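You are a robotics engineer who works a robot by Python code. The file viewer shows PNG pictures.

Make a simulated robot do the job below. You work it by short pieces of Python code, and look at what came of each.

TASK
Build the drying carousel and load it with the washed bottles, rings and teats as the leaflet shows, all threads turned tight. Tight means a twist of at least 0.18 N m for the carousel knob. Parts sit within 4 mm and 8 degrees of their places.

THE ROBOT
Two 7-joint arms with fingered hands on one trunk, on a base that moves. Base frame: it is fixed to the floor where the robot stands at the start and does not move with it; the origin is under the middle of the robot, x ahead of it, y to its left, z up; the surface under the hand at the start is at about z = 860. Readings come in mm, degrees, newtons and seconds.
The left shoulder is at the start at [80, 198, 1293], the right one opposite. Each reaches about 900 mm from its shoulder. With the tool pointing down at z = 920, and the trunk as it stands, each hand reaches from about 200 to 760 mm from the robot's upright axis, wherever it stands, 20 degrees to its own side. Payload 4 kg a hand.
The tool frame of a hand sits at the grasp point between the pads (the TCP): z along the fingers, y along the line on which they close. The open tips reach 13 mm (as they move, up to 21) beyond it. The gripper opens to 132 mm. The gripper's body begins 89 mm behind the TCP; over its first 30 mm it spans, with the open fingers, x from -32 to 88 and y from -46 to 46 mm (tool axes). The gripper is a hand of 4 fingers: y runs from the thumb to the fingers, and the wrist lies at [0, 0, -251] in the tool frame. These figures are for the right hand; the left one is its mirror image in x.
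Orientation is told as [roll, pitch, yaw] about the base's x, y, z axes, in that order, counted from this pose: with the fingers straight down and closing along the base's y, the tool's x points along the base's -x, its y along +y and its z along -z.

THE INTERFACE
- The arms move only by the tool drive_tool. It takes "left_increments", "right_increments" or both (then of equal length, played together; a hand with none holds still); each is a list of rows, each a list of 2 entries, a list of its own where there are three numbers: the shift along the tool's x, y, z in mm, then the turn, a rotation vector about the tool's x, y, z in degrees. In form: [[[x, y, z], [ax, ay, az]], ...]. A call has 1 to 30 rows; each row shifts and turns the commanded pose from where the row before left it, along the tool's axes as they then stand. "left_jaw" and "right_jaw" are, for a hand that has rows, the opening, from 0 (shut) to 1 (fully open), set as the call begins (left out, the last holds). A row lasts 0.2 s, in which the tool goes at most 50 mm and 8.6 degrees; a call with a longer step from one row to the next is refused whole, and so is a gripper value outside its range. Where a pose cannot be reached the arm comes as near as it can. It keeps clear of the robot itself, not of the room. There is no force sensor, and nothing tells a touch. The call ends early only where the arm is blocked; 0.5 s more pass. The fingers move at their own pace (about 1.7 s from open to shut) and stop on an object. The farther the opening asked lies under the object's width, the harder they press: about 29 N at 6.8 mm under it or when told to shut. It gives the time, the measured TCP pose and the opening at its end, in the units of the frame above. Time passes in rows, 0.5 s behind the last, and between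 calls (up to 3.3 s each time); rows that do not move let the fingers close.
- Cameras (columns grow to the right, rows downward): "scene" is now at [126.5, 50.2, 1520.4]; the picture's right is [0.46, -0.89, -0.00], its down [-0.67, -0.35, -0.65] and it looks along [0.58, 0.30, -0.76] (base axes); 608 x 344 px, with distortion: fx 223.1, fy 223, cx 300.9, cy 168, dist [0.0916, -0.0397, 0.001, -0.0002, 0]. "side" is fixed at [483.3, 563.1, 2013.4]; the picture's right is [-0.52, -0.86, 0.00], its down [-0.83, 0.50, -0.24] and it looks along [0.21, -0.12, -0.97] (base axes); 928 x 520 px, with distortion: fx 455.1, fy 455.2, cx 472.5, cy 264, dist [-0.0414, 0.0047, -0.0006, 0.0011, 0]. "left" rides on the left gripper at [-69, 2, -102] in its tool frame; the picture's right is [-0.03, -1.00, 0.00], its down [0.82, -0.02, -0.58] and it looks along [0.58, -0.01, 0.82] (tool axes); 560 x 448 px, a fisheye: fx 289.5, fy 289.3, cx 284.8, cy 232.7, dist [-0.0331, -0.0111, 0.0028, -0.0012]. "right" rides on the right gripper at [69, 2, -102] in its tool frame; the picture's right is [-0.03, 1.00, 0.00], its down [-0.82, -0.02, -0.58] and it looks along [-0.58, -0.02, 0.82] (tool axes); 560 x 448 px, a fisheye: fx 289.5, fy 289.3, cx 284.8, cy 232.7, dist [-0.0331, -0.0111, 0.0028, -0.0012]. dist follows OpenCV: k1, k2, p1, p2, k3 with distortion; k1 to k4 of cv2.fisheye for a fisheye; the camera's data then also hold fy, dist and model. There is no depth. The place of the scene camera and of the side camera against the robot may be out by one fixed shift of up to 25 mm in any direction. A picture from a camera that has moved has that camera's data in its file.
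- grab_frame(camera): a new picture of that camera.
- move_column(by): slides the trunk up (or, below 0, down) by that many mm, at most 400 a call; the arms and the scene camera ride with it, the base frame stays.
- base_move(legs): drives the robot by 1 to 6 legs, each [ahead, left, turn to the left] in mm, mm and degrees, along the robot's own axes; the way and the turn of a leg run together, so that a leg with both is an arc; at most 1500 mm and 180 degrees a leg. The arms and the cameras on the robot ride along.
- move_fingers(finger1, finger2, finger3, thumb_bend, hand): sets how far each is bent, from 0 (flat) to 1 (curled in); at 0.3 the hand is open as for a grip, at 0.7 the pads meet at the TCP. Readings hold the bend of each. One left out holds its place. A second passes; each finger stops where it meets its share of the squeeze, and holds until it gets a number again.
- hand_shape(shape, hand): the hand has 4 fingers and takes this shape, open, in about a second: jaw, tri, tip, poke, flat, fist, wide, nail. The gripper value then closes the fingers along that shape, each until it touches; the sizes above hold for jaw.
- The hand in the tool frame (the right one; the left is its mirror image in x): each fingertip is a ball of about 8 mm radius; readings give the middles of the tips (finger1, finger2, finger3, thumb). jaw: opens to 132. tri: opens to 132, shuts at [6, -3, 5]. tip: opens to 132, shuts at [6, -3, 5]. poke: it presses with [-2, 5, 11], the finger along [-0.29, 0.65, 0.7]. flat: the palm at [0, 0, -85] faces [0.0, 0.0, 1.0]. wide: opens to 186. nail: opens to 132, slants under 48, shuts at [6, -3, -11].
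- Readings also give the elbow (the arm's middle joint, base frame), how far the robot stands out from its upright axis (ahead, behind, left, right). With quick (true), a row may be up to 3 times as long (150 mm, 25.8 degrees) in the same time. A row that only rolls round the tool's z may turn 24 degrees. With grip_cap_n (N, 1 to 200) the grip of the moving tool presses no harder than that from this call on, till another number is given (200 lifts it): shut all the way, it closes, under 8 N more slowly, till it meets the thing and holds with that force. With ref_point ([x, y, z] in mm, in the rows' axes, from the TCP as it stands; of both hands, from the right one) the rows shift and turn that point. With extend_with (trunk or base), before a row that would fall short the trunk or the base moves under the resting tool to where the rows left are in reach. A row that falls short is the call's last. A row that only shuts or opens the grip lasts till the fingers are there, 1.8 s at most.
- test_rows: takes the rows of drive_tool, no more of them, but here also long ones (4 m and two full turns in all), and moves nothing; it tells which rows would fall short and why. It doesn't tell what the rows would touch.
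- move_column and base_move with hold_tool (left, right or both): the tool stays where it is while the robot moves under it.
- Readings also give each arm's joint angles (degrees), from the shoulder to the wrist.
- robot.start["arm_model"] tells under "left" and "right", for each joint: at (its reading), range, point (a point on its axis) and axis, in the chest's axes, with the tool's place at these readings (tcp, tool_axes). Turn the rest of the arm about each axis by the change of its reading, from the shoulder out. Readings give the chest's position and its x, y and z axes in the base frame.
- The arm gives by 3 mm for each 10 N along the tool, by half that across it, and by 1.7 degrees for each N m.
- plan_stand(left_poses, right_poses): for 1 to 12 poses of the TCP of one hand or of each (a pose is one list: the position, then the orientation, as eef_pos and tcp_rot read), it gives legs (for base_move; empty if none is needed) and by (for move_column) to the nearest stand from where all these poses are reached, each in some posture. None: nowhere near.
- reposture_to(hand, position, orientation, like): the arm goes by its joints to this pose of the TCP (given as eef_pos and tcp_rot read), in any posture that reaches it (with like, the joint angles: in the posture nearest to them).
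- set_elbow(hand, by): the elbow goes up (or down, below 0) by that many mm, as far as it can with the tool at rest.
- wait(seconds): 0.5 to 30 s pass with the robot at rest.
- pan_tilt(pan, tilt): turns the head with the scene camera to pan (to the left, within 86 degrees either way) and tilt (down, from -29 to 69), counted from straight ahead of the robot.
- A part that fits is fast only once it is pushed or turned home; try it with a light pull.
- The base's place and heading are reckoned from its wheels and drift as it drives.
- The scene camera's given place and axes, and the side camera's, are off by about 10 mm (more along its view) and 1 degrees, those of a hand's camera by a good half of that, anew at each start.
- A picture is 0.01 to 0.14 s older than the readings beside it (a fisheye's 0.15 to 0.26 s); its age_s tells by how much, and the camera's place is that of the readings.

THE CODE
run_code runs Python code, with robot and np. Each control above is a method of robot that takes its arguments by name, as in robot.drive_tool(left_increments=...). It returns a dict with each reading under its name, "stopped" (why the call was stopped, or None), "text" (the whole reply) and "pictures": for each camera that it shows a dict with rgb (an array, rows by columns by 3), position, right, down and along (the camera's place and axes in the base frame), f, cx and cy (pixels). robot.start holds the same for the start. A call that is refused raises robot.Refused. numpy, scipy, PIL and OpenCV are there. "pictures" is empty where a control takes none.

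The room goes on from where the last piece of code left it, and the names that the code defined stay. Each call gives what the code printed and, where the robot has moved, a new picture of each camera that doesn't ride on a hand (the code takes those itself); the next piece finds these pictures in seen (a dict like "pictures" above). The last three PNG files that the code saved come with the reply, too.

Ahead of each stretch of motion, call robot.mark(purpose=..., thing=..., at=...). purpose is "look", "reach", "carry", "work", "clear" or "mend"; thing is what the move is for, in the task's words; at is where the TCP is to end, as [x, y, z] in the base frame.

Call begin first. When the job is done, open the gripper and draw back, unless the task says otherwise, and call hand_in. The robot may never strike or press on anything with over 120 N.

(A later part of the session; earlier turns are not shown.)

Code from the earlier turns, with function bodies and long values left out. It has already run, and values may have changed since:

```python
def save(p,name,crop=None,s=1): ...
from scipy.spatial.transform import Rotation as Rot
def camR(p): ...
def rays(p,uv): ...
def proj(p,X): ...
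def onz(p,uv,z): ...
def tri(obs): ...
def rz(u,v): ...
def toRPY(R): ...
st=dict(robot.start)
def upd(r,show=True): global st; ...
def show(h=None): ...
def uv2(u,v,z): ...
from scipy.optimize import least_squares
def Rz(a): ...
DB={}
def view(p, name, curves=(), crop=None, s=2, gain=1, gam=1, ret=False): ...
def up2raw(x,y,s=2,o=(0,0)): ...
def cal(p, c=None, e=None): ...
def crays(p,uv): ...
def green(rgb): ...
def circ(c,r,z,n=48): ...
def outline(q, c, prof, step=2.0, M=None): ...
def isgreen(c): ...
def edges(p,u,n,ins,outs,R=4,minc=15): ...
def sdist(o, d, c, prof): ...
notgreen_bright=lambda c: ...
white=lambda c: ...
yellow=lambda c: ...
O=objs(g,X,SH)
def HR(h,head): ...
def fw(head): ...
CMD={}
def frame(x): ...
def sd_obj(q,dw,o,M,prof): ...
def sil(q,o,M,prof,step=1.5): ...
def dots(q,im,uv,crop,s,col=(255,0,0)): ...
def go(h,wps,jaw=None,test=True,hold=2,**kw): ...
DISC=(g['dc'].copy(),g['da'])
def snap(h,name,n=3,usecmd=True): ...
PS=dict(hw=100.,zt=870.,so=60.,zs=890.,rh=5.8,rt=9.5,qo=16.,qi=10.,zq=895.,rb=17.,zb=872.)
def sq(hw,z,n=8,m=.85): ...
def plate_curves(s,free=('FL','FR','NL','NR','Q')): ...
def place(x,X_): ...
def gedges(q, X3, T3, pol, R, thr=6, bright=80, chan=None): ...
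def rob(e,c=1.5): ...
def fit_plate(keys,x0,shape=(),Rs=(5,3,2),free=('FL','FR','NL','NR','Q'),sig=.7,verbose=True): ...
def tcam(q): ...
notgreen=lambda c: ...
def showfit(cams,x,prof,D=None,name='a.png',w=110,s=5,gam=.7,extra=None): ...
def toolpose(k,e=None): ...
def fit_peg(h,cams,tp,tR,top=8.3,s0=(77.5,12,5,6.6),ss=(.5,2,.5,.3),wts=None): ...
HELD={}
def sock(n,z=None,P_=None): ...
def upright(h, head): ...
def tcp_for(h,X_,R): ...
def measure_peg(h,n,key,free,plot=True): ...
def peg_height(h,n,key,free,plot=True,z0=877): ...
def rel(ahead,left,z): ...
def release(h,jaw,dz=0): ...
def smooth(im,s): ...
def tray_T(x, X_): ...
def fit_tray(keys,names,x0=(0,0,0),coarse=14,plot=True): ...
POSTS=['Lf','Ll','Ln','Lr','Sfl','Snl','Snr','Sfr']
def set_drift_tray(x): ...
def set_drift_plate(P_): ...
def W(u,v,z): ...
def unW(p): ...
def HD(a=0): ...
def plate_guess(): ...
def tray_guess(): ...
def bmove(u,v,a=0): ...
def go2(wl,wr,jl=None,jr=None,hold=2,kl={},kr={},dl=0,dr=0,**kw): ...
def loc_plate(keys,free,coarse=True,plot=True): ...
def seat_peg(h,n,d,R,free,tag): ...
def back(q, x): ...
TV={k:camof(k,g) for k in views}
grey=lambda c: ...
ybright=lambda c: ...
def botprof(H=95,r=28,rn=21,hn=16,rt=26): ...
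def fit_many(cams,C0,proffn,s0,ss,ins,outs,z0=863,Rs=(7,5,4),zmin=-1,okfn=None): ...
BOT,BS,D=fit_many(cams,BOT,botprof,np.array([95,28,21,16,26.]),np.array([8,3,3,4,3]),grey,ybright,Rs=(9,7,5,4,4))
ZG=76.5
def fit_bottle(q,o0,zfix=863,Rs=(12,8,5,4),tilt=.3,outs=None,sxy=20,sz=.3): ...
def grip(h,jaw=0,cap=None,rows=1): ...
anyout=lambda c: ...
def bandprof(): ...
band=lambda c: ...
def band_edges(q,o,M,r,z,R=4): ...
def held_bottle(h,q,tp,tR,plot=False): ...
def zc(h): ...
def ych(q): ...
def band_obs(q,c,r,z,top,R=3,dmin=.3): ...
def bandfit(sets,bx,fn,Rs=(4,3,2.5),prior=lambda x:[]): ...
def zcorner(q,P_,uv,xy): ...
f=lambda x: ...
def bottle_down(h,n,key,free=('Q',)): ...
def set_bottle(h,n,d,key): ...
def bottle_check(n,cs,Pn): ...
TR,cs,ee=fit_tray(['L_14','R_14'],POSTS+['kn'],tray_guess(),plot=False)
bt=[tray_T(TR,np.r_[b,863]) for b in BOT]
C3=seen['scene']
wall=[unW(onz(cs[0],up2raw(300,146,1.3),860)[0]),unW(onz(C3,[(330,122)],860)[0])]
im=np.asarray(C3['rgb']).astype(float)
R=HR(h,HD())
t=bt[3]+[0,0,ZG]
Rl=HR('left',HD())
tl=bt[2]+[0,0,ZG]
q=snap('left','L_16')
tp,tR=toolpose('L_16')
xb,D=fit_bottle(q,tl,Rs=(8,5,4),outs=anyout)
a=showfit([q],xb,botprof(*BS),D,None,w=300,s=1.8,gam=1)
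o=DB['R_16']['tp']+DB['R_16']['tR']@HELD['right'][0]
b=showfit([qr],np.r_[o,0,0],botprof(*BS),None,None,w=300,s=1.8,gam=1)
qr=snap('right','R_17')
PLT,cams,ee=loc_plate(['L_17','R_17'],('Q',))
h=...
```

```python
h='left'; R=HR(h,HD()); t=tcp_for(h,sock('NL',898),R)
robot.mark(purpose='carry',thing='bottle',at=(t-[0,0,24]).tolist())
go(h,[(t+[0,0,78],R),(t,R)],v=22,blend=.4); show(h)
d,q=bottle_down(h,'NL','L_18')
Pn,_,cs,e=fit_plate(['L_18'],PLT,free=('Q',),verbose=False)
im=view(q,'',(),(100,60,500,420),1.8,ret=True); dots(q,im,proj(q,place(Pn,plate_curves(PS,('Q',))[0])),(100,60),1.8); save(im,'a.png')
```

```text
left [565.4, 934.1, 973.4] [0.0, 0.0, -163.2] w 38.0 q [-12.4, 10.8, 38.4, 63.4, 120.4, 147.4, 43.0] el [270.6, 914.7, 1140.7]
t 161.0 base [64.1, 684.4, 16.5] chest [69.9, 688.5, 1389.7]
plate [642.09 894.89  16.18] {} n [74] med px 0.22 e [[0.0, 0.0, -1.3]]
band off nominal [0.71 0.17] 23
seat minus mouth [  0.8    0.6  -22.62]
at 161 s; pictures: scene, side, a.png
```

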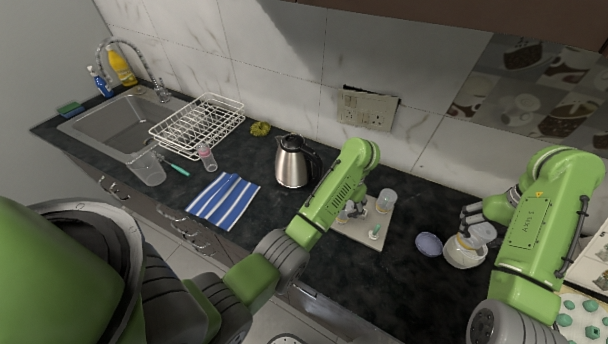

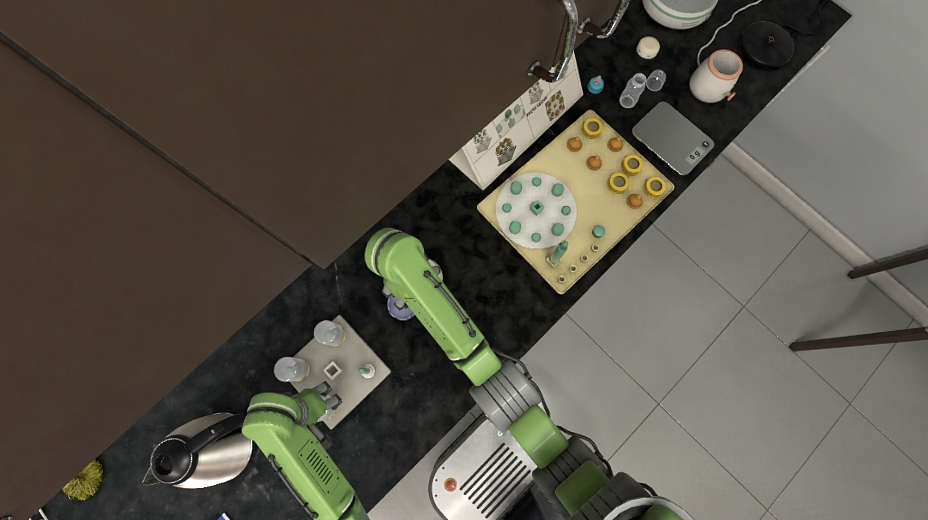

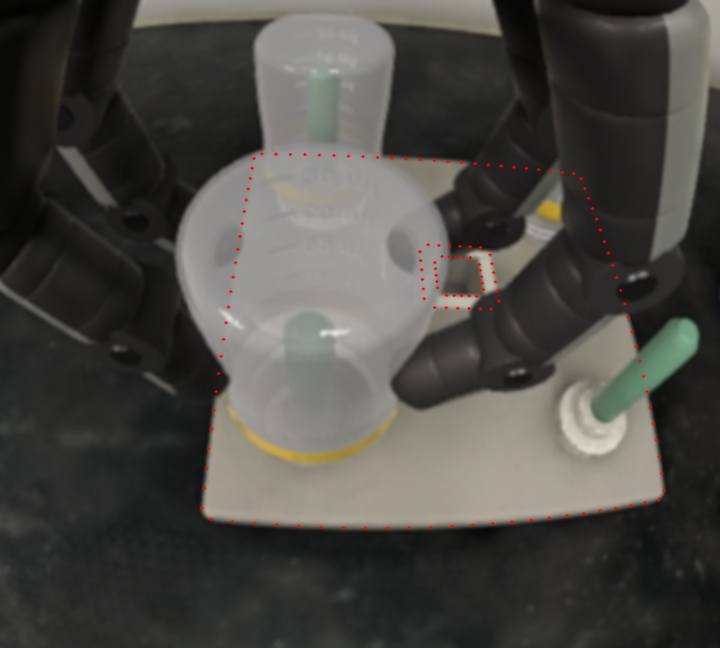

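```python
assert set_bottle(h,'NL',d,'L_19')
robot.mark(purpose='clear',thing='bottle',at=W(755,800,1062).tolist())
release(h,0.55); p,Rl=CMD[h]
h='right'; R=HR(h,HD()); t=tcp_for(h,sock('NR',898),R)
robot.mark(purpose='carry',thing='bottle',at=(t-[0,0,24]).tolist())
go2([(p+[0,0,55],Rl),(W(755,800,1062),Rl)],[(t+[0,0,82],R),(t,R)],kl=dict(v=30,blend=.7),kr=dict(v=30,blend=.4)); show()
d,q=bottle_down(h,'NR','R_20')
Pn,_,cs,e=fit_plate(['R_20'],PLT,free=('Q',),verbose=False)
im=view(q,'',(),(60,60,460,420),1.8,ret=True); dots(q,im,proj(q,place(Pn,plate_curves(PS,('Q',))[0])),(60,60),1.8); save(im,'a.png')
```

```text
seat minus mouth [-0.21 -0.8   0.36]
left [519.2, 985.8, 1064.1] [0.0, 0.0, -163.2] w 72.3 q [-5.3, -6.3, 79.3, 45.5, 104.7, 165.1, 20.3] el [237.1, 930.3, 1203.1]
right [600.8, 823.3, 974.6] [-0.1, -0.1, 16.5] w 37.7 q [-20.5, 19.8, 27.9, 65.5, 119.1, 148.6, 49.7] el [362.5, 641.6, 1141.6]
t 168.6 base [64.2, 684.4, 16.5] chest [68.5, 689.5, 1385.2]
plate [640.64 893.79  16.24] {} n [66] med px 0.16 e [[0.0, 0.0, -0.5]]
band off nominal [0.19 1.41] 23
seat minus mouth [ -1.29  -3.16 -23.8 ]
at 169 s; pictures: scene, side, a.png
```

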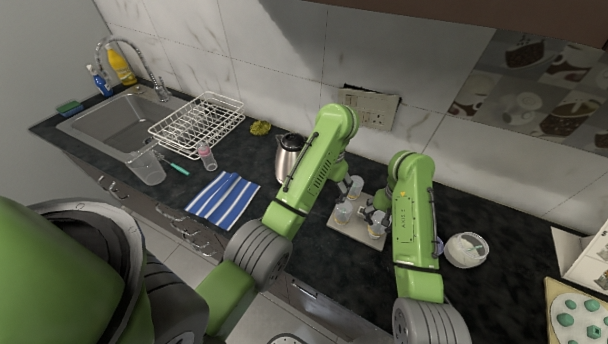

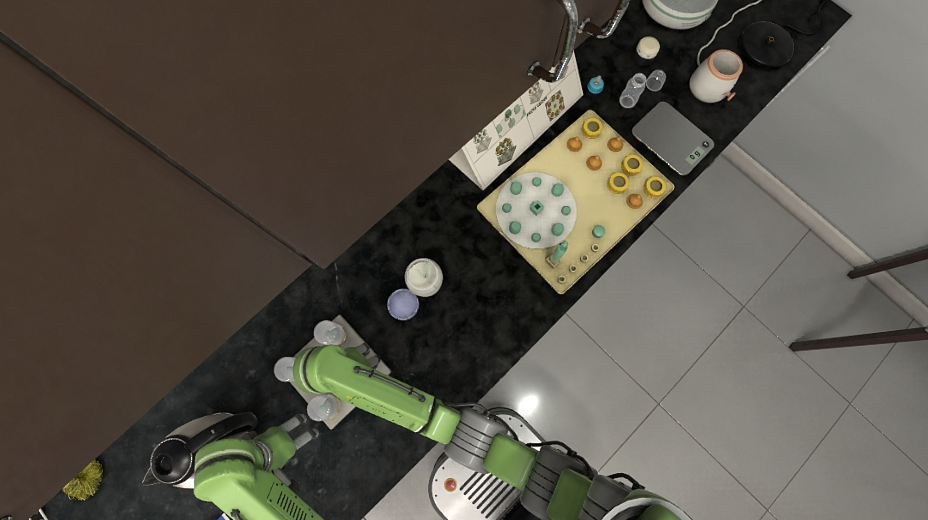

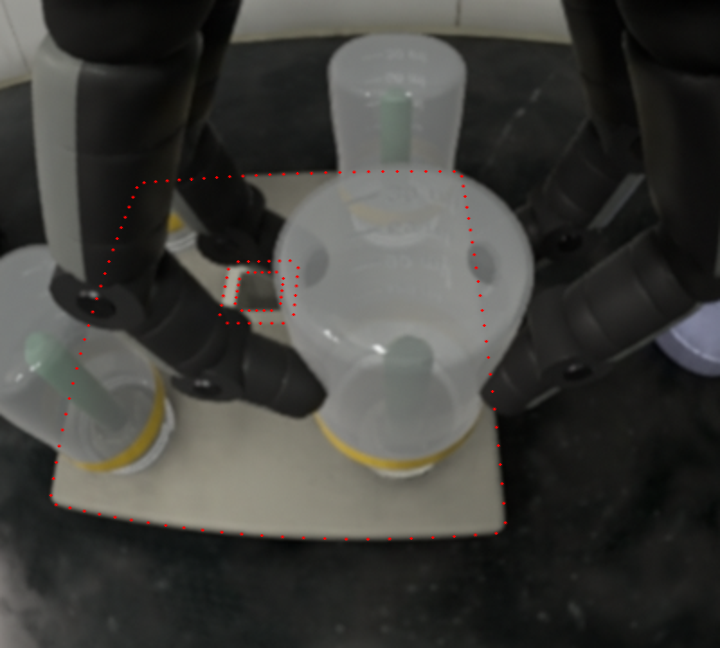

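```python
assert set_bottle(h,'NR',d,'R_21')
a=view(TV['R_c'],'',(),(30,90,150,270),4.4,ret=True,gam=.7)
b=view(TV['L_c'],'',(),(280,0,400,180),4.4,ret=True,gam=.8)
c=view(TV['R_r'],'',(),(40,320,200,410),4.4,ret=True,gam=.8)
d_=view(TV['L_1'],'',(),(230,360,310,448),4.4,ret=True,gam=.8); e_=view(TV['L_14'],'',(),(300,265,380,353),4.4,ret=True,gam=.8)
r2=np.hstack([d_,e_]); r2=np.vstack([c,r2]); r2=np.vstack([r2,np.zeros((792-len(r2),704,3),np.uint8)])
save(np.hstack([a,b,r2]),'a.png')
```

```text
seat minus mouth [0.12 2.5  0.57]
at 171 s; pictures: scene, side, a.png
```

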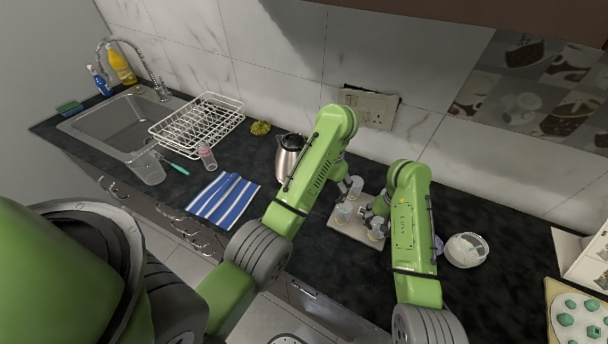

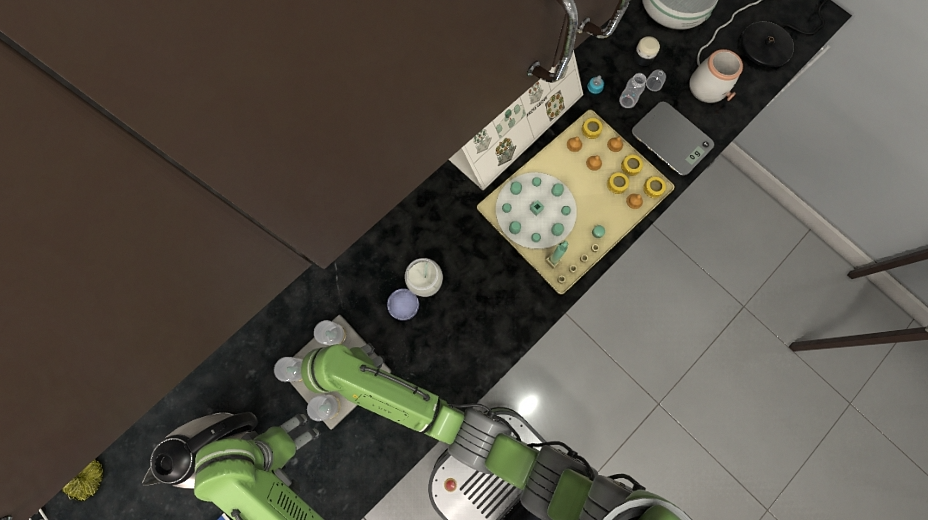

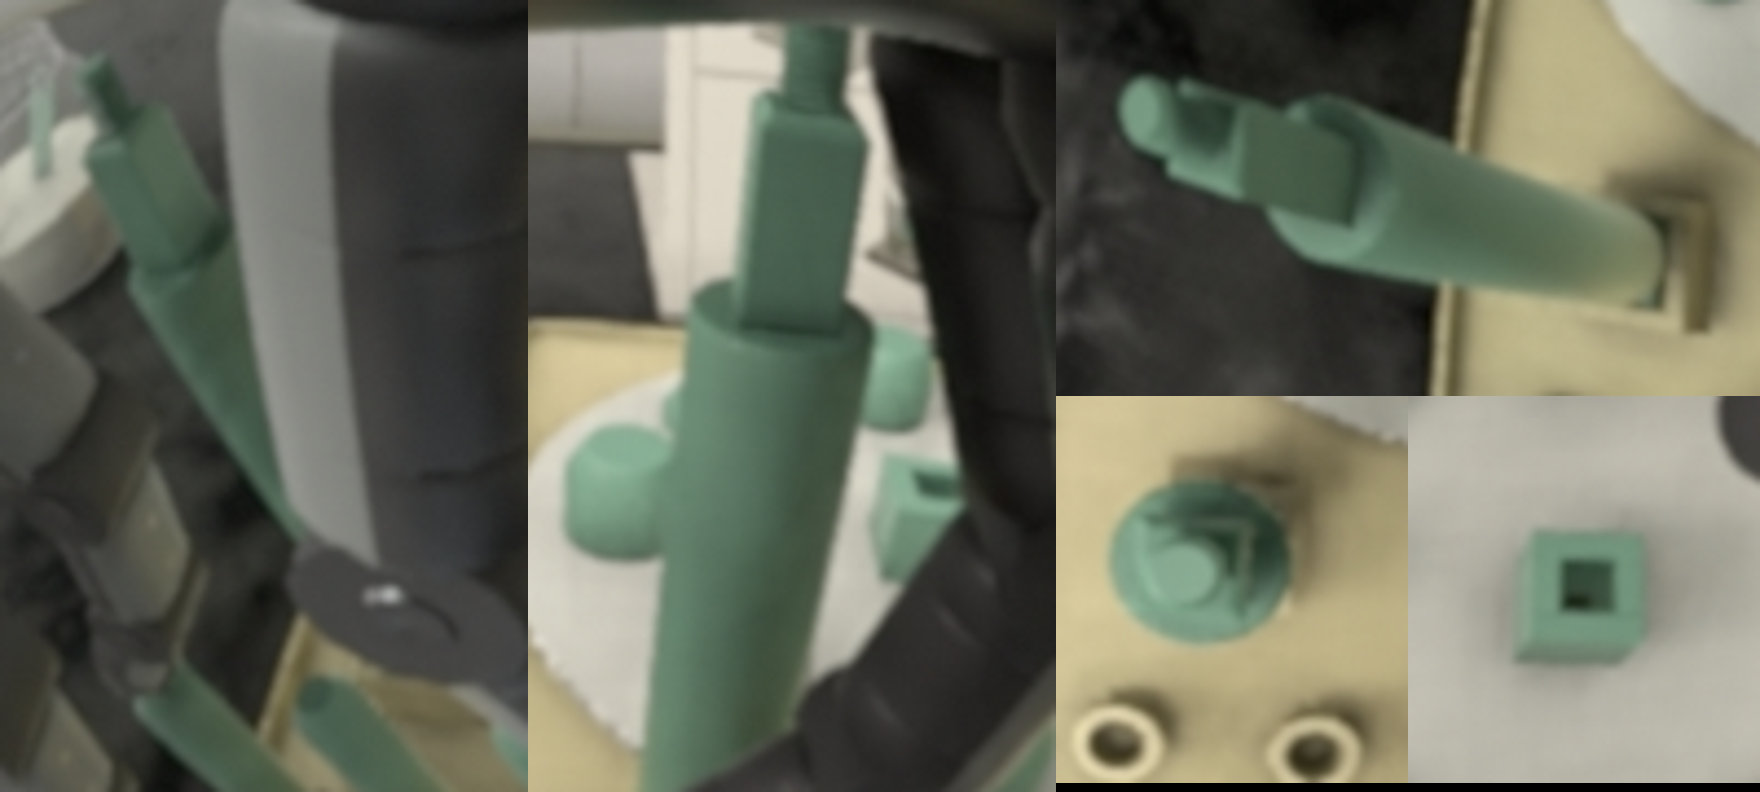

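```python
x,e=tri([(TV['R_c'],up2raw(97,66,4.4,(30,90))),(TV['R_r'],up2raw(90,112,4.4,(40,320))),(TV['L_1'],up2raw(130,174,4.4,(230,360))),(TV['R_0'],rz(1110,357))]); print('stud top',x,e)
COL=x.copy()
cams=[TV[k] for k in('R_0','R_a','R_c','L_c','L_d','R_g','R_r','L_r','R_1b')]
C_,s_,D=fit_many(cams,[COL[:2]],lambda r,zt:[(25,r),(zt,r)],np.array([10.5,130.]),np.array([2,8.]),isgreen,notgreen,zmin=35,Rs=(6,4,3)); print(C_,s_,863+s_[1])
COL[:2]=C_[0]
# tenon corners
tob=[('R_c',up2raw(180,268,4.4,(30,90)),(-1,-1),0),('R_c',up2raw(123,140,4.4,(30,90)),(-1,-1),1),('L_c',up2raw(214,330,4.4,(280,0)),(-1,1),0),('L_c',up2raw(310,336,4.4,(280,0)),(-1,-1),0),('L_c',up2raw(232,122,4.4,(280,0)),(-1,1),1),('L_c',up2raw(332,137,4.4,(280,0)),(-1,-1),1),('R_r',up2raw(304,150,4.4,(40,320)),(1,-1),0),('R_r',up2raw(293,224,4.4,(40,320)),(-1,-1),0)]
f=lambda x:np.concatenate([proj(TV[k],place(np.r_[COL[:2],x[0]],np.array([[a*x[1],b*x[1],x[2+t]]])))[0]-uv for k,uv,(a,b),t in tob])
so=least_squares(f,[10.6,6.3,992,1018]); print('tenon yaw,hw,z0,z1',so.x,so.fun.round(1))
# hub: top face outer/inner squares
hub=dict(ho=13.5,hi=6.8,hz=892.)
hv=[TV[k] for k in('L_1','L_14','R_r','R_14','R_a','R_g')]
hx=np.array([13.5,6.8,892.,0,0,0])
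def hubc(x):
    a,ta=sq(x[1],x[2],6,.7); return place(np.r_[DISC[0]+x[3:5],DISC[1]+x[5]],a),ta@Rz(DISC[1]).T
def hubo(x):
    a,ta=sq(x[0],x[2],8,.8); return place(np.r_[DISC[0]+x[3:5],DISC[1]+x[5]],a),ta@Rz(DISC[1]).T
for R_ in(4,3,2):
    D=[]
    for q in hv:
        X3,T3=hubc(hx); m,n,ok=gedges(q,X3,T3,np.ones(len(X3)),R_,thr=4,bright=60); D.append((q,hubc,ok,m,n))
        X3,T3=hubo(hx); m,n,ok=gedges(q,X3,T3,-np.ones(len(X3)),R_,thr=4,bright=-99,chan=green(q['rgb'])*200); ok&=(np.cross(T3,[0,0,1])*(q['position']-X3)).sum(1)<0; D.append((q,hubo,ok,m,n))
    so=least_squares(lambda x:np.concatenate([rob(((proj(q,fn(x)[0][ok])-m[ok])*n[ok]).sum(1)/.4) for q,fn,ok,m,n in D if ok.any()]),hx); hx=so.x
print('hub',hx,[int(d[2].sum()) for d in D],np.median(abs(so.fun))*.4)
```

```text
stud top [ 620.66  227.21 1037.12] [array([ 0.9, -0.1]), array([-0.9, -0.2]), array([ 0.5, -0.8]), array([-0.4,  0.8])]
n [481] med 0.35
[[620.5 227.6]] [ 11.41 134.93] 997.9275370791767
tenon yaw,hw,z0,z1 [   8.45    5.32  998.47 1024.59] [-1.7  0.3 -0.  -1.3  0.2  1.5  1.3  0.1 -1.   0.2 -0.8  0.3 -0.8 -0.4 -0.7 -0.5]
hub [ 12.72   6.04 890.82  -0.14  -0.12   0.23] [24, 16, 24, 16, 24, 16, 24, 16, 24, 14, 24, 16] 0.18085202604299266
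at 171 s; pictures: none, as the robot has not moved
```

```python
HUB=hx.copy()
robot.mark(purpose='clear',thing='bottle',at=rel(596,-190,1055).tolist())
release('right',0.55); p,R=CMD['right']
go('right',[(p+[0,0,55],R),(rel(570,-110,1050),R)],v=30,blend=.7,hold=0) if False else None
go2([(rel(470,80,1050),HR('left',HD(-3)))],[(p+[0,0,60],R),(rel(590,-185,1055),HR('right',HD(20)))],kl=dict(v=14),kr=dict(v=30,blend=.7),dl=2)
ql=snap('left','L_22');qr=snap('right','R_22')
PLT,_,cs,e=fit_plate(['L_22','R_22'],PLT,free=('Q',)); set_drift_plate(PLT)
for n in('NL','NR'): bottle_check(n,cs,PLT)
save(np.hstack([view(cs[0],'',(),(160,60,440,340),2,ret=True),view(cs[1],'',(),(40,100,320,380),2,ret=True)]),'b.png')
robot.mark(purpose='reach',thing='column',at=W(638,77,990).tolist())
bmove(190,130); upd(robot.wait(seconds=.5))
ql=snap('left','L_23');qr=snap('right','R_23')
TR,cs,ee=fit_tray(['L_23','R_23'],POSTS+['kn'],tray_guess()); set_drift_tray(TR)
for i,h in enumerate(('left','right')): CMD[h]=toolpose(['L_23','R_23'][i],ee[i])
```

```text
left off command by [-0.15 -2.8   2.11]
plate [641.43 895.57  16.17] {} n [74, 54] med px 0.15 e [[-0.3, 1.1, -0.6], [0.3, -1.1, -0.3]]
[ 0.55  0.39 11.24] [np.int64(42), np.int64(42), np.int64(27), np.int64(40)] 0.28839449556070557
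NL mouth z 874.2360403609338
[ 0.7  -2.45  9.94] [np.int64(29), np.int64(28), np.int64(43), np.int64(43)] 0.223508335117637
NR mouth z 872.9396712870268
base [192.13 125.76] 0.8 t 178.7
tray [10.41 54.66  4.  ] n 289 med px 0.15 e [[0.2, 0.4, 0.3], [-0.2, -0.4, -0.1]]
at 179 s; pictures: scene, side, b.png, a.png
```

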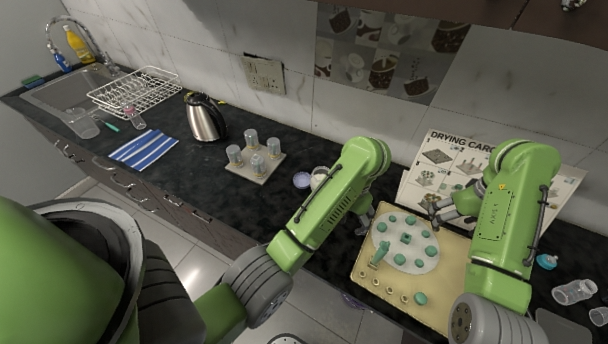

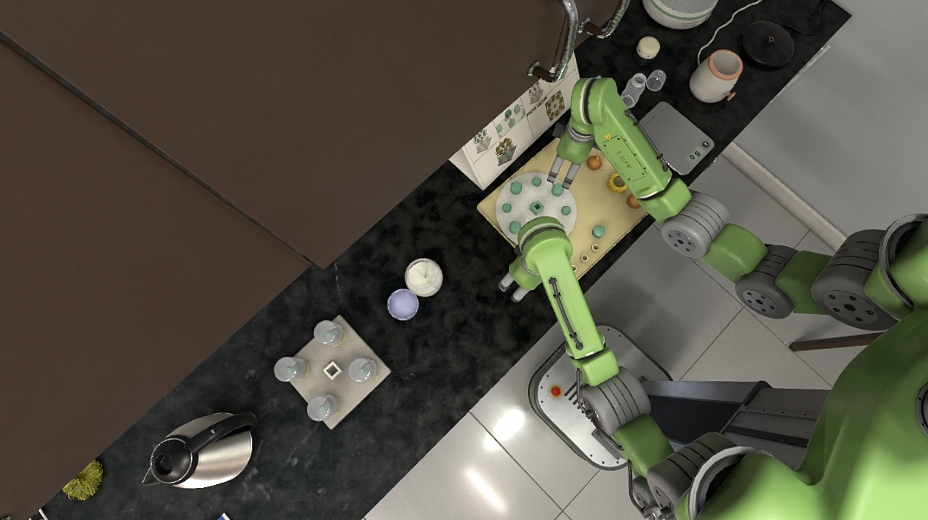

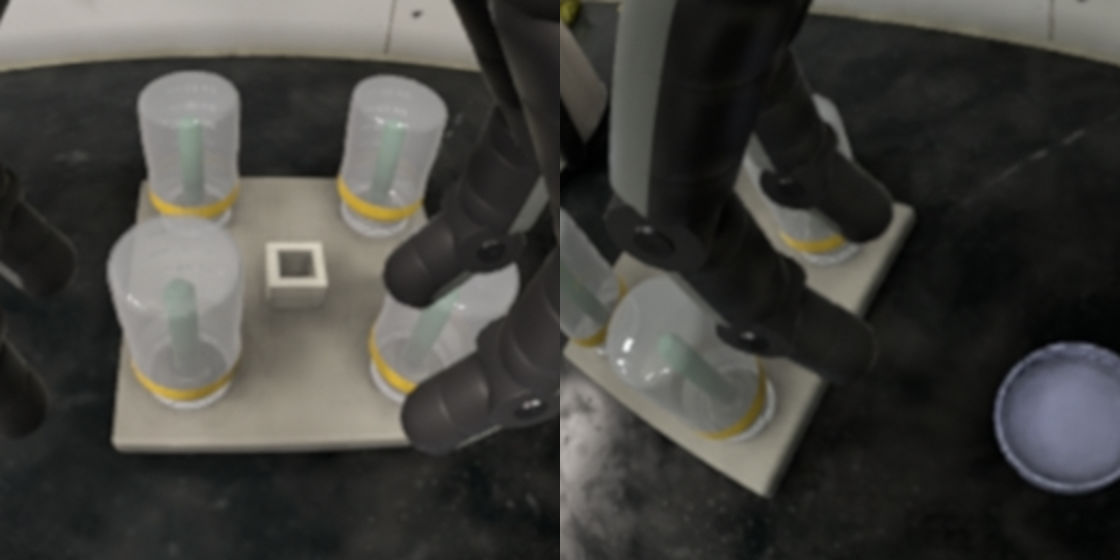

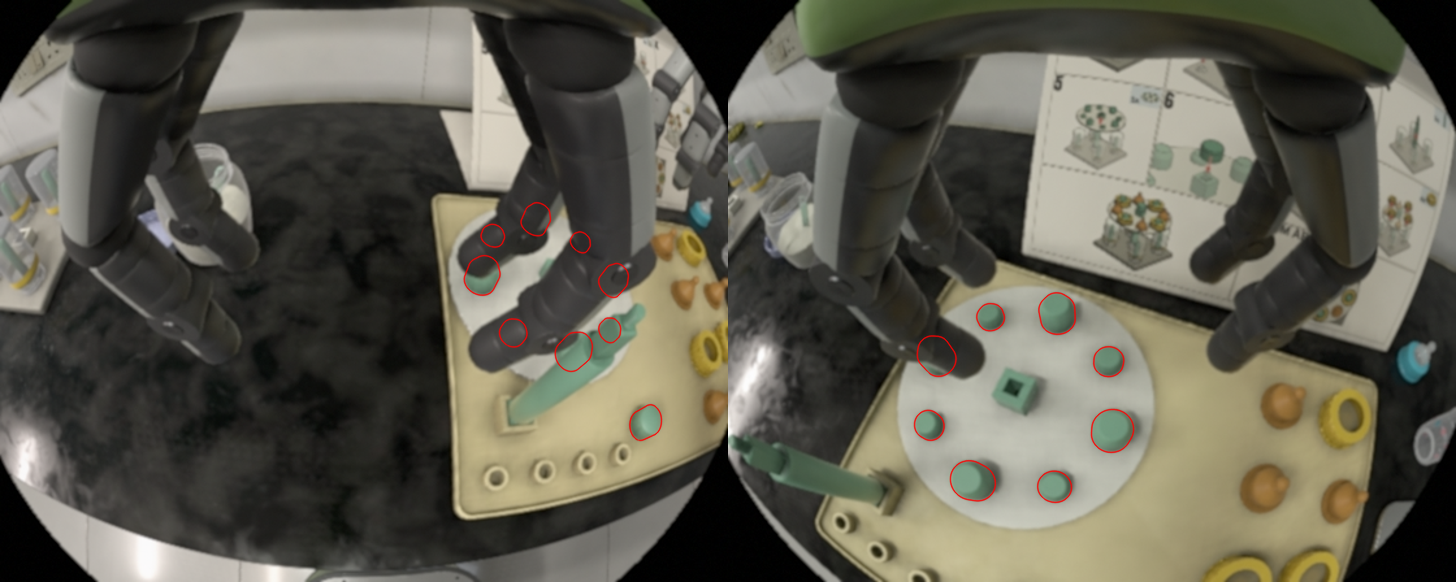

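```python
TV['L_23']=back(cs[0],TR);TV['R_23']=back(cs[1],TR)
cl=tray_T(TR,np.r_[COL[:2],863]); hd=DISC[1]+TR[2]
h='left';R=HR(h,hd); t=cl+[0,0,127]-18*fw(hd)
robot.mark(purpose='reach',thing='column',at=t.tolist())
go(h,[(t+[0,0,80]+uv2(0,40,0),R),(t+[0,0,72],R),(t,R)],jaw=0.32,v=17,blend=.5,grip_cap_n=200); show(h); print(st['left_fingertips'])
def colprof(r=10.8): return [(22,r),(135,r)]
q=snap(h,'L_24'); x,cs,ee=fit_tray(['L_24'],POSTS,TR,coarse=0,plot=False); tp,tR=toolpose('L_24',ee[0]); q=cs[0]
c_=tray_T(x,np.r_[COL[:2],863]); print('column in tool',tR.T@(c_-tp))
def box(hw,z0,z1):
    v=np.array([[hw,hw],[hw,-hw],[-hw,-hw],[-hw,hw],[hw,hw]]); L=[np.c_[v,np.full(5,z)] for z in(z0,z1)]
    return L+[np.array([[a,b,z0],[a,b,z1]]) for a,b in v[:4]]
def dens(L,n=6): return [np.vstack([np.linspace(a,b,n) for a,b in zip(c[:-1],c[1:])]) for c in L]
def colwire(o,M,yaw): return [c@Rz(yaw).T@M.T+o for c in dens(box(5.5,135,161.5)+box(9.5,0,22))]+[circ((0,0),r,z)@M.T+o for r,z in((10.8,135),(3.8,174))]
view(q,'a.png',colwire(c_,np.eye(3),hd),(170,30,390,350),2.8,gam=.8)
```

```text
left [611.2, 269.1, 990.9] [-0.1, -0.1, -165.2] w 42.4 q [-34.2, -2.7, 54.3, 63.5, 114.9, 153.9, 56.3] el [327.6, 352.4, 1147.6]
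t 183.0 base [172.5, 180.6, 17.4] chest [176.3, 181.5, 1388.7]
[[-17.7, 27.9, 4.8], [17.9, 29.5, 5.2], [17.4, -29.4, 5.0], [-17.5, -29.3, 5.3]]
tray [11.1  54.02  3.71] n 89 med px 0.15 e [[0.0, 0.0, -0.2]]
column in tool [ 18.47   1.   126.9 ]
at 183 s; pictures: scene, side, a.png
```

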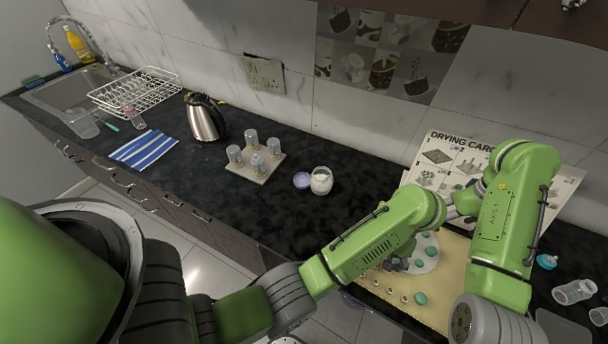

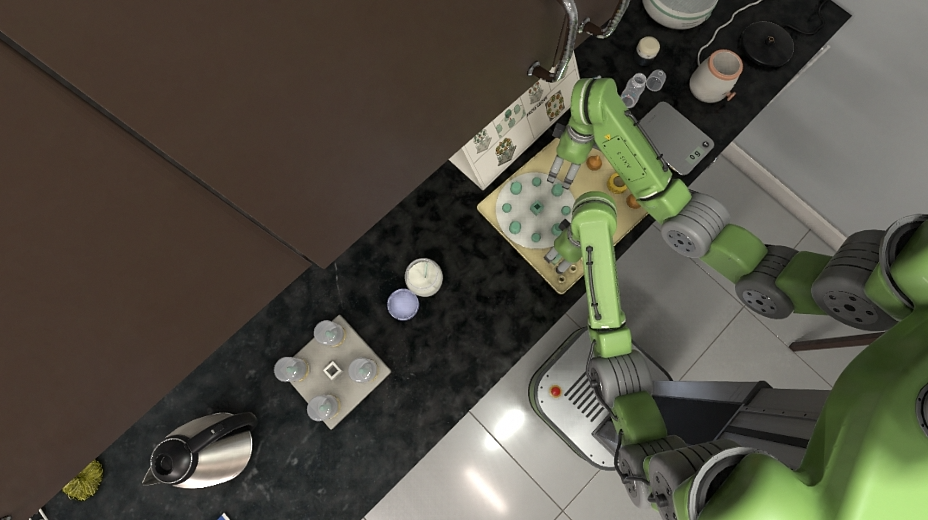

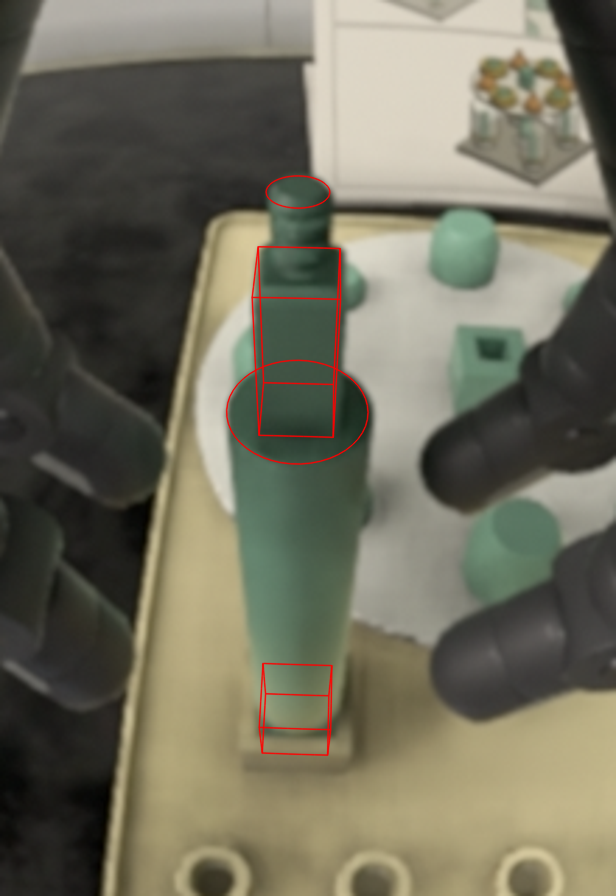

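```python
upd(robot.move_fingers(finger2=0.72,finger3=0.72,hand='left')); print(st['left_fingertips'])
Rl=R; tl=t
hd=DISC[1]+TR[2]+45; R=HR('right',hd); t=tray_T(TR,np.r_[DISC[0],887])
robot.mark(purpose='reach',thing='carousel disc',at=t.tolist())
go2([(tl+[0,0,42],Rl),(rel(460,130,1040),Rl)],[(t+[0,0,110],R),(t+[0,0,14],R)],jr=0.27,kl=dict(v=22,blend=.5),kr=dict(v=20,blend=.6),dr=3)
show(); print(st['left_fingertips'],st['right_fingertips'])
ql=snap('left','L_25');q=snap('right','R_25')
x,cs,ee=fit_tray(['R_25'],POSTS,TR,coarse=0,plot=False); tp,tR=toolpose('R_25',ee[0]); q=cs[0]
c_=tray_T(x,np.r_[DISC[0],890.8]); print('hub top in tool',tR.T@(c_-tp),'yaw',toRPY(tR)[2]-DISC[1]-x[2])
a=view(q,'',[c@Rz(DISC[1]+x[2]).T+c_ for c in dens(box(12.7,-24,0))],(140,90,420,370),2.4,gam=.8,ret=True)
tpl,tRl=toolpose('L_25'); o=tpl+tRl@[18,0,127]
b=view(ql,'',colwire(o,np.eye(3),toRPY(tRl)[2]),(170,60,390,340),2.4,gam=.7,ret=True)
save(np.hstack([a,b]),'a.png')
```

```text
[[-17.7, 27.9, 4.8], [18.4, 16.9, 7.0], [18.3, -16.8, 6.9], [-17.5, -29.3, 5.3]]
left [570.4, 442.3, 1040.6] [-0.1, -0.1, -165.2] w 42.6 q [-10.5, -24.0, 84.0, 57.3, 108.4, 161.1, 26.1] el [282.0, 404.3, 1184.9]
right [774.3, 241.8, 902.0] [0.2, 0.0, 59.6] w 35.9 q [-8.1, 22.2, 22.9, 54.2, 137.5, 123.1, 13.5] el [495.2, 106.7, 1140.9]
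t 188.3 base [172.5, 180.6, 17.4] chest [175.5, 183.5, 1390.0]
[[-18.0, 28.7, 4.4], [18.4, 16.9, 7.0], [18.3, -16.8, 6.9], [-17.5, -29.3, 5.3]] [[18.0, 26.4, 4.5], [-18.0, 24.9, 5.3], [-17.5, -25.8, 4.5], [19.5, -26.0, 5.8]]
tray [10.29 54.22  4.03] n 218 med px 0.26 e [[0.0, 0.0, -0.1]]
hub top in tool [ 0.79 -0.06 10.63] yaw 44.95311983878152
at 188 s; pictures: scene, side, a.png
```

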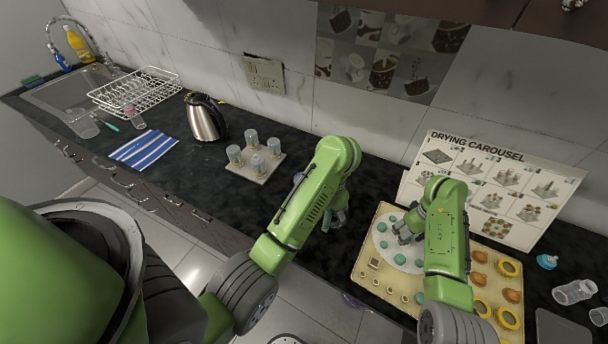

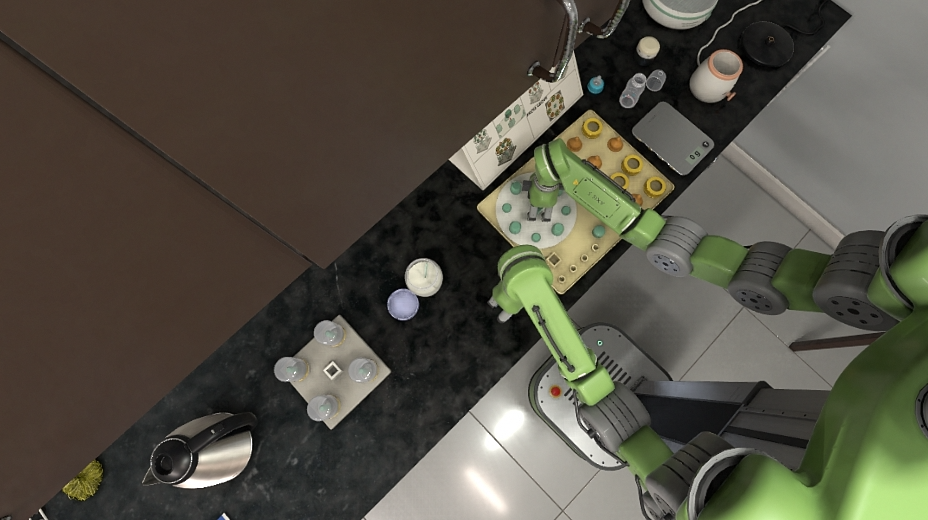

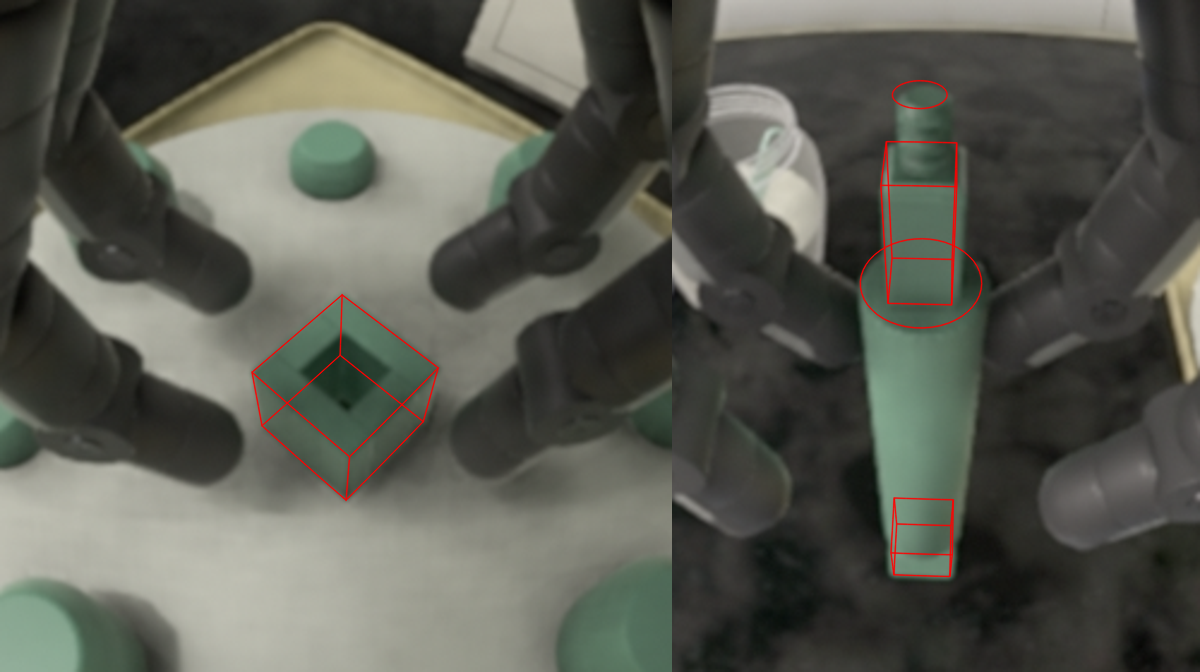

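```python
h='right'; t=CMD[h][0]+(c_-tp)+[0,0,-4.2]
go(h,[(t,R)],v=7,hold=0); grip(h,0,28)
q0=snap(h,'R_26')
robot.mark(purpose='carry',thing='carousel disc',at=(t+[0,0,40]).tolist())
go(h,[(t+[0,0,40],R)],v=10); show(h); print(st['right_fingertips'])
q=snap(h,'R_27')
save(np.hstack([view(a,'',(),(40,60,520,448),1.4,gam=.8,ret=True) for a in(q0,q)]),'a.png')
```

```text
grip 1.7 [[18.1, 8.1, 3.3], [-18.4, 8.3, 3.8], [-18.0, -5.2, 4.5], [19.8, -6.4, 4.8]]
right [772.7, 242.2, 927.4] [0.2, -0.1, 59.6] w 0.5 q [-8.1, 21.2, 26.4, 56.6, 132.5, 131.2, 8.4] el [495.3, 108.2, 1141.3]
t 193.1 base [172.5, 180.6, 17.4] chest [175.6, 183.1, 1384.0]
[[18.1, 8.1, 3.3], [-17.9, 7.5, 3.9], [-18.0, -5.2, 4.5], [19.7, -4.0, 2.5]]
at 193 s; pictures: scene, side, a.png
```

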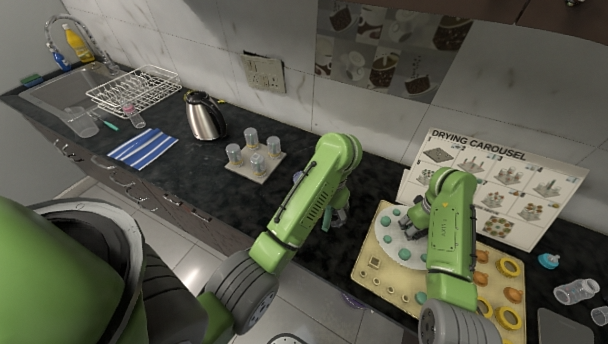

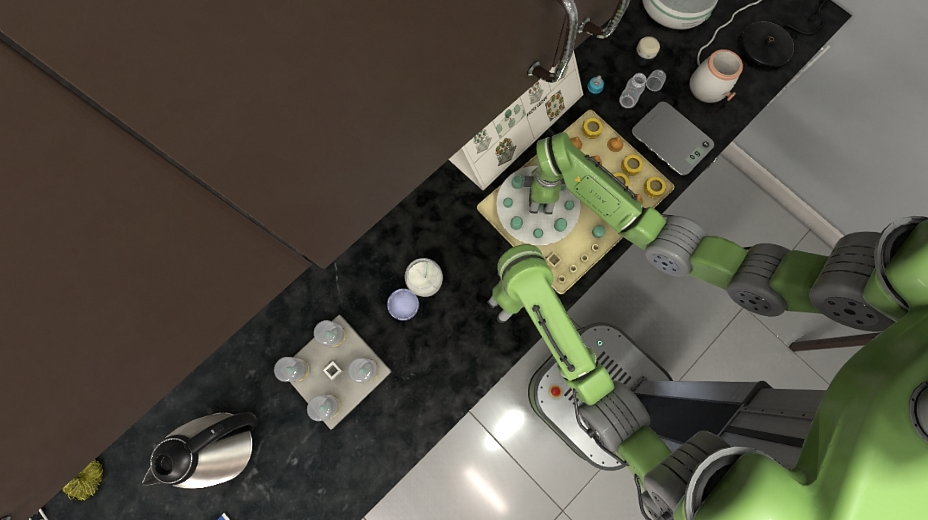

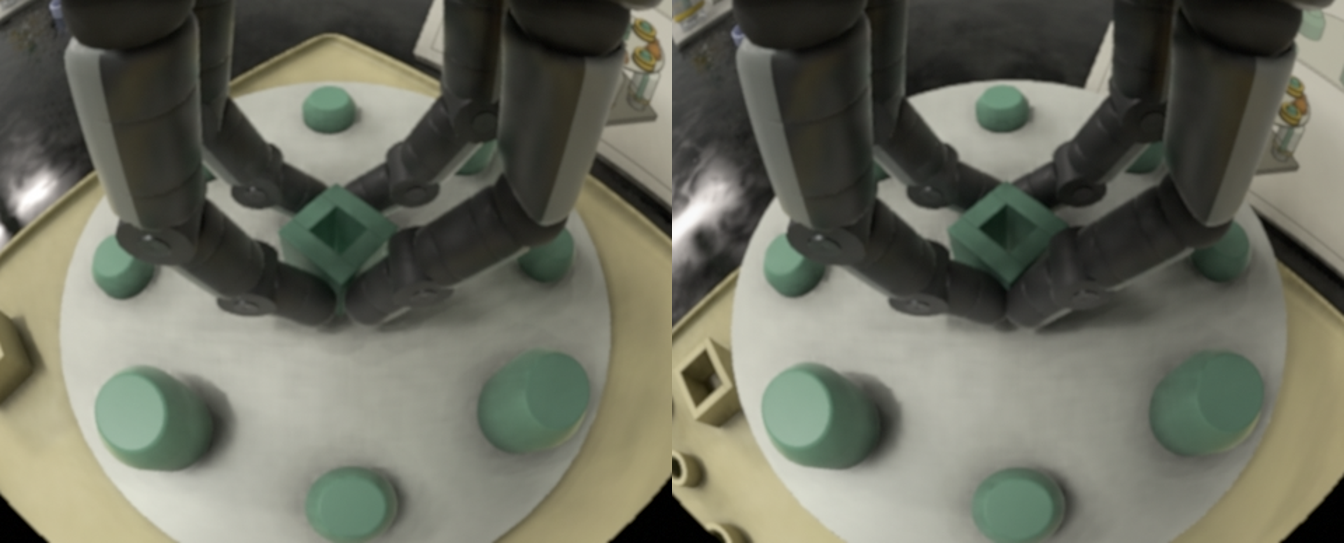

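```python
# disc frame: origin at the centre of its underside; large posts on the axes
DZ=862.8
DO={}
for n in POSTS:
    c=Rz(-DISC[1])@np.r_[O[n][0][:2]-DISC[0],0]; DO[n]=(c[:2],[(z-DZ,r) for z,r in O[n][1]])
def dframe(x): return np.array(x[:3]),Rot.from_rotvec([x[3],x[4],0],degrees=True).as_matrix()@Rz(x[5])
def disc_obs(q,x,R,names=POSTS,rim=True):
    o,M=dframe(x); D=[]
    for n in names:
        c,pf=DO[n]; oo=o+M@np.r_[c,0]; X3,u,nn=outline(q,(0,0),pf,2.5,M=lambda X:X@M.T+oo); m,ok=edges(q,u,nn,isgreen,notgreen_bright,R)
        if ok.sum()>5: D.append((n,crays(q,m[ok]),np.linalg.norm(oo-q['position'])/289,m[ok]))
    if rim:
        X3,u,nn=outline(q,(0,0),[(4,109.5)],6,M=lambda X:X@M.T+o); m,ok=edges(q,u,nn,white,lambda c:yellow(c)|(c.max(-1)<70),R)
        ok&=((X3-o)*(q['position']-X3))[:,:2].sum(1)<0
        if ok.sum()>5: D.append(('rim',crays(q,m[ok]),np.linalg.norm(o-q['position'])/289*1.5,m[ok]))
    return D
def disc_res(q,x,D):
    o,M=dframe(x); Rc=camR(q); r=[]
    for n,d,s,m in D:
        c,pf=DO[n] if n!='rim' else ((0,0),[(4,109.5)])
        r.append(rob(sdist(M.T@(q['position']-o),d@Rc.T@M,c,pf)/s/.5)*.5)
    return np.concatenate(r) if r else np.zeros(0)
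def fit_disc(cams,x0,Rs=(6,4,3),names=POSTS,prior=(5,5,5,3,3,3)):
    x=np.array(x0,float)
    for R in Rs:
        Ds=[disc_obs(q,x,R,names) for q in cams]
        so=least_squares(lambda x:np.concatenate([disc_res(q,x,D) for q,D in zip(cams,Ds)]+[(x-x0)/prior]),x,max_nfev=20); x=so.x
    print('disc n',[sum(len(d[1]) for d in D) for D in Ds],'med',np.median(abs(so.fun)).round(2)); return x
def disc_in_hand(key,x0=None):
    tp,tR=toolpose(key); q=cal(DB[key])
    x=fit_disc([q],np.r_[tp+tR@[0,0,23],0,0,toRPY(tR)[2]-45]); o,M=dframe(x)
    print('in tool',tR.T@(o-tp),'tilt',x[3:5],'yaw',toRPY(tR)[2]-x[5]); return tR.T@(o-tp),tR.T@M
disc_in_hand('R_26');disc_in_hand('R_27')
robot.mark(purpose='carry',thing='carousel disc',at=rel(575,-180,1045).tolist())
go(h,[(rel(575,-180,1045),R)],v=25); print(st['right_fingertips'])
q=snap(h,'R_28'); HDISC=disc_in_hand('R_28')
```

```text
disc n [323] med 0.18
in tool [-0.09  1.07 23.02] tilt [-0.29 -0.06] yaw 44.19568833027029
disc n [293] med 0.22
in tool [ 0.23  1.36 21.51] tilt [-1.03 -0.8 ] yaw 44.88266204350232
[[18.1, 8.1, 3.3], [-17.9, 7.5, 3.9], [-18.0, -5.2, 4.5], [19.7, -4.0, 2.5]]
disc n [250] med 0.17
in tool [ 0.41  1.31 21.42] tilt [-1.37 -0.77] yaw 45.94075898380408
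at 195 s; pictures: scene, side
```

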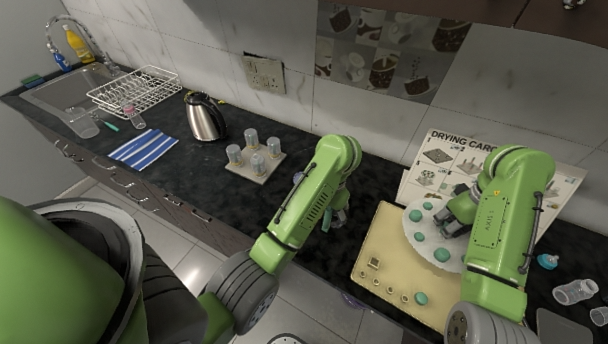

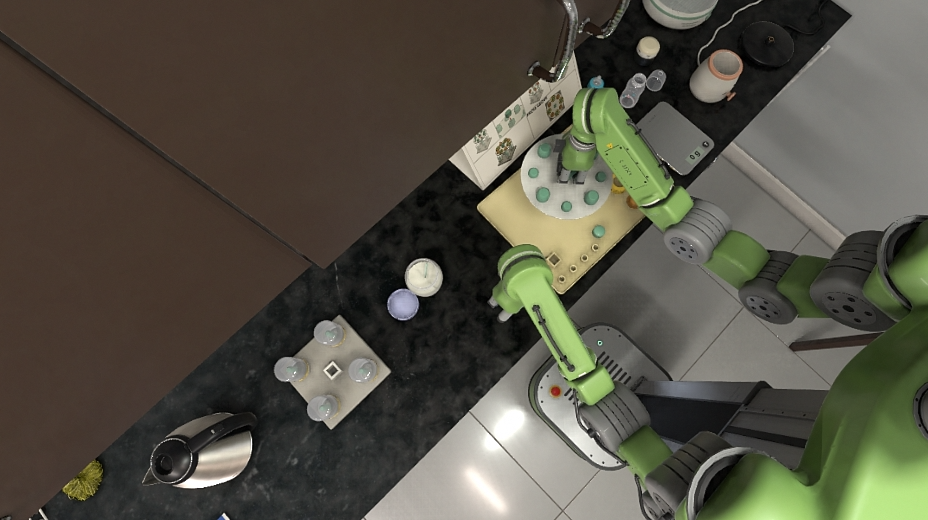

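```python
robot.mark(purpose='carry',thing='column and carousel disc',at=W(690,755,1040).tolist())
bmove(228,622); upd(robot.wait(seconds=.5))
ql=snap('left','L_29');qr=snap('right','R_29')
PLT,cams,ee=loc_plate(['L_29'],('Q',),plot=False); set_drift_plate(PLT); show()
CMD['left']=toolpose('L_29',ee[0]); CMD['right']=toolpose('R_29')
HDISC=disc_in_hand('R_29')
# column in the hand
def col_pts(x,hw=9.5):
    o,M=dframe(x); return o,M
def fit_col(q,tp,tR,x0=None,foot=True,zr=(30,128)):
    gp=tp+tR@np.array([18.2,0,6.9]); yaw0=toRPY(tR)[2]+180
    x=np.r_[tp+tR@[18.3,0,128],0,0,yaw0] if x0 is None else np.array(x0)
    for R in(5,3,3):
        o,M=dframe(x); D=[]
        X3,u,n=sil(q,o,M,colprof(10.9)); m,ok=edges(q,u,n,isgreen,notgreen,R); z=(X3-o)@M[:,2]; ok&=(z>zr[0])&(z<110); dS=rays(q,m[ok]); mS=m[ok]
        X3,u,n=sil(q,o,M,[(163,3.8),(174,3.8)]); m,ok=edges(q,u,n,isgreen,notgreen,R); ok&=(X3-o)@M[:,2]>170; dT=rays(q,m[ok]); mT=m[ok]
        # lower front edge of the foot and its side edges
        Lp=np.r_[np.c_[np.full(9,-9.5),np.linspace(7,-7,9),np.zeros(9)]]; Lt=np.tile([0,-1.,0],(9,1))
        mF,nF,okF=gedges(q,Lp@M.T+o,Lt@M.T,-np.ones(9),R,thr=3,bright=-99,chan=(q['rgb'][...,1]-q['rgb'][...,0])*2); okF&=foot
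        def f(x):
            o,M=dframe(x); l=M.T@(gp-o); s=1/.35
            return np.r_[rob(sd_obj(q,dS,o,M,colprof(x[6] if len(x)>6 else 10.9))/.6*s)*.5,rob(sd_obj(q,dT,o,M,[(163,3.8),(174,3.8)])/.35*s)*.4,rob(((proj(q,Lp[okF]@M.T+o)-mF[okF])*nF[okF]).sum(1)*s),l[:2]/1.,(l[2]-121.5)/1.,x[3:5]/4,(x[5]-yaw0)/2]
        x=least_squares(f,x,max_nfev=20).x
    o,M=dframe(x); print('foot in tool',tR.T@(o-tp),'tilt',x[3:5],'yaw-hand',x[5]-yaw0,len(dS),len(dT),okF.sum()); return x,np.vstack([mS,mT,mF[okF]])
tp,tR=CMD['left']; xc,mm=fit_col(cams[0],tp,tR); o,M=dframe(xc)
cr=(200,60,480,340); im=view(cams[0],'',colwire(o,M,0),cr,3,gam=.8,ret=True); dots(cams[0],im,mm,cr,3,(0,80,255)); dots(cams[0],im,proj(cams[0],place(PLT,plate_curves(PS,('Q',))[0])),cr,3,(255,0,255)); save(im,'a.png')
```

```text
base [228.41 626.88] 0.8 t 199.2
plate [635.06 899.83  16.89] {} n [19] med px 0.13 e [[0.0, 0.0, -0.1]]
left [446.6, 936.2, 1039.7] [0.0, 0.0, -164.2] w 42.6 q [-10.5, -24.0, 84.7, 56.7, 108.0, 161.5, 25.8] el [158.3, 899.8, 1184.0]
right [654.0, 680.5, 1043.9] [0.2, -0.2, 60.4] w 0.4 q [-1.8, 11.6, 56.3, 48.8, 111.0, 158.6, -19.3] el [380.7, 578.8, 1190.9]
t 199.7 base [54.6, 668.4, 18.3] chest [54.9, 671.2, 1386.2]
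disc n [366] med 0.17
in tool [ 0.47  1.45 21.45] tilt [-1.26 -0.98] yaw 46.000193467076684
foot in tool [ 17.42   1.19 128.04] tilt [-0.22  0.1 ] yaw-hand -1.0907128125609287 42 31 9
at 200 s; pictures: scene, side, a.png
```

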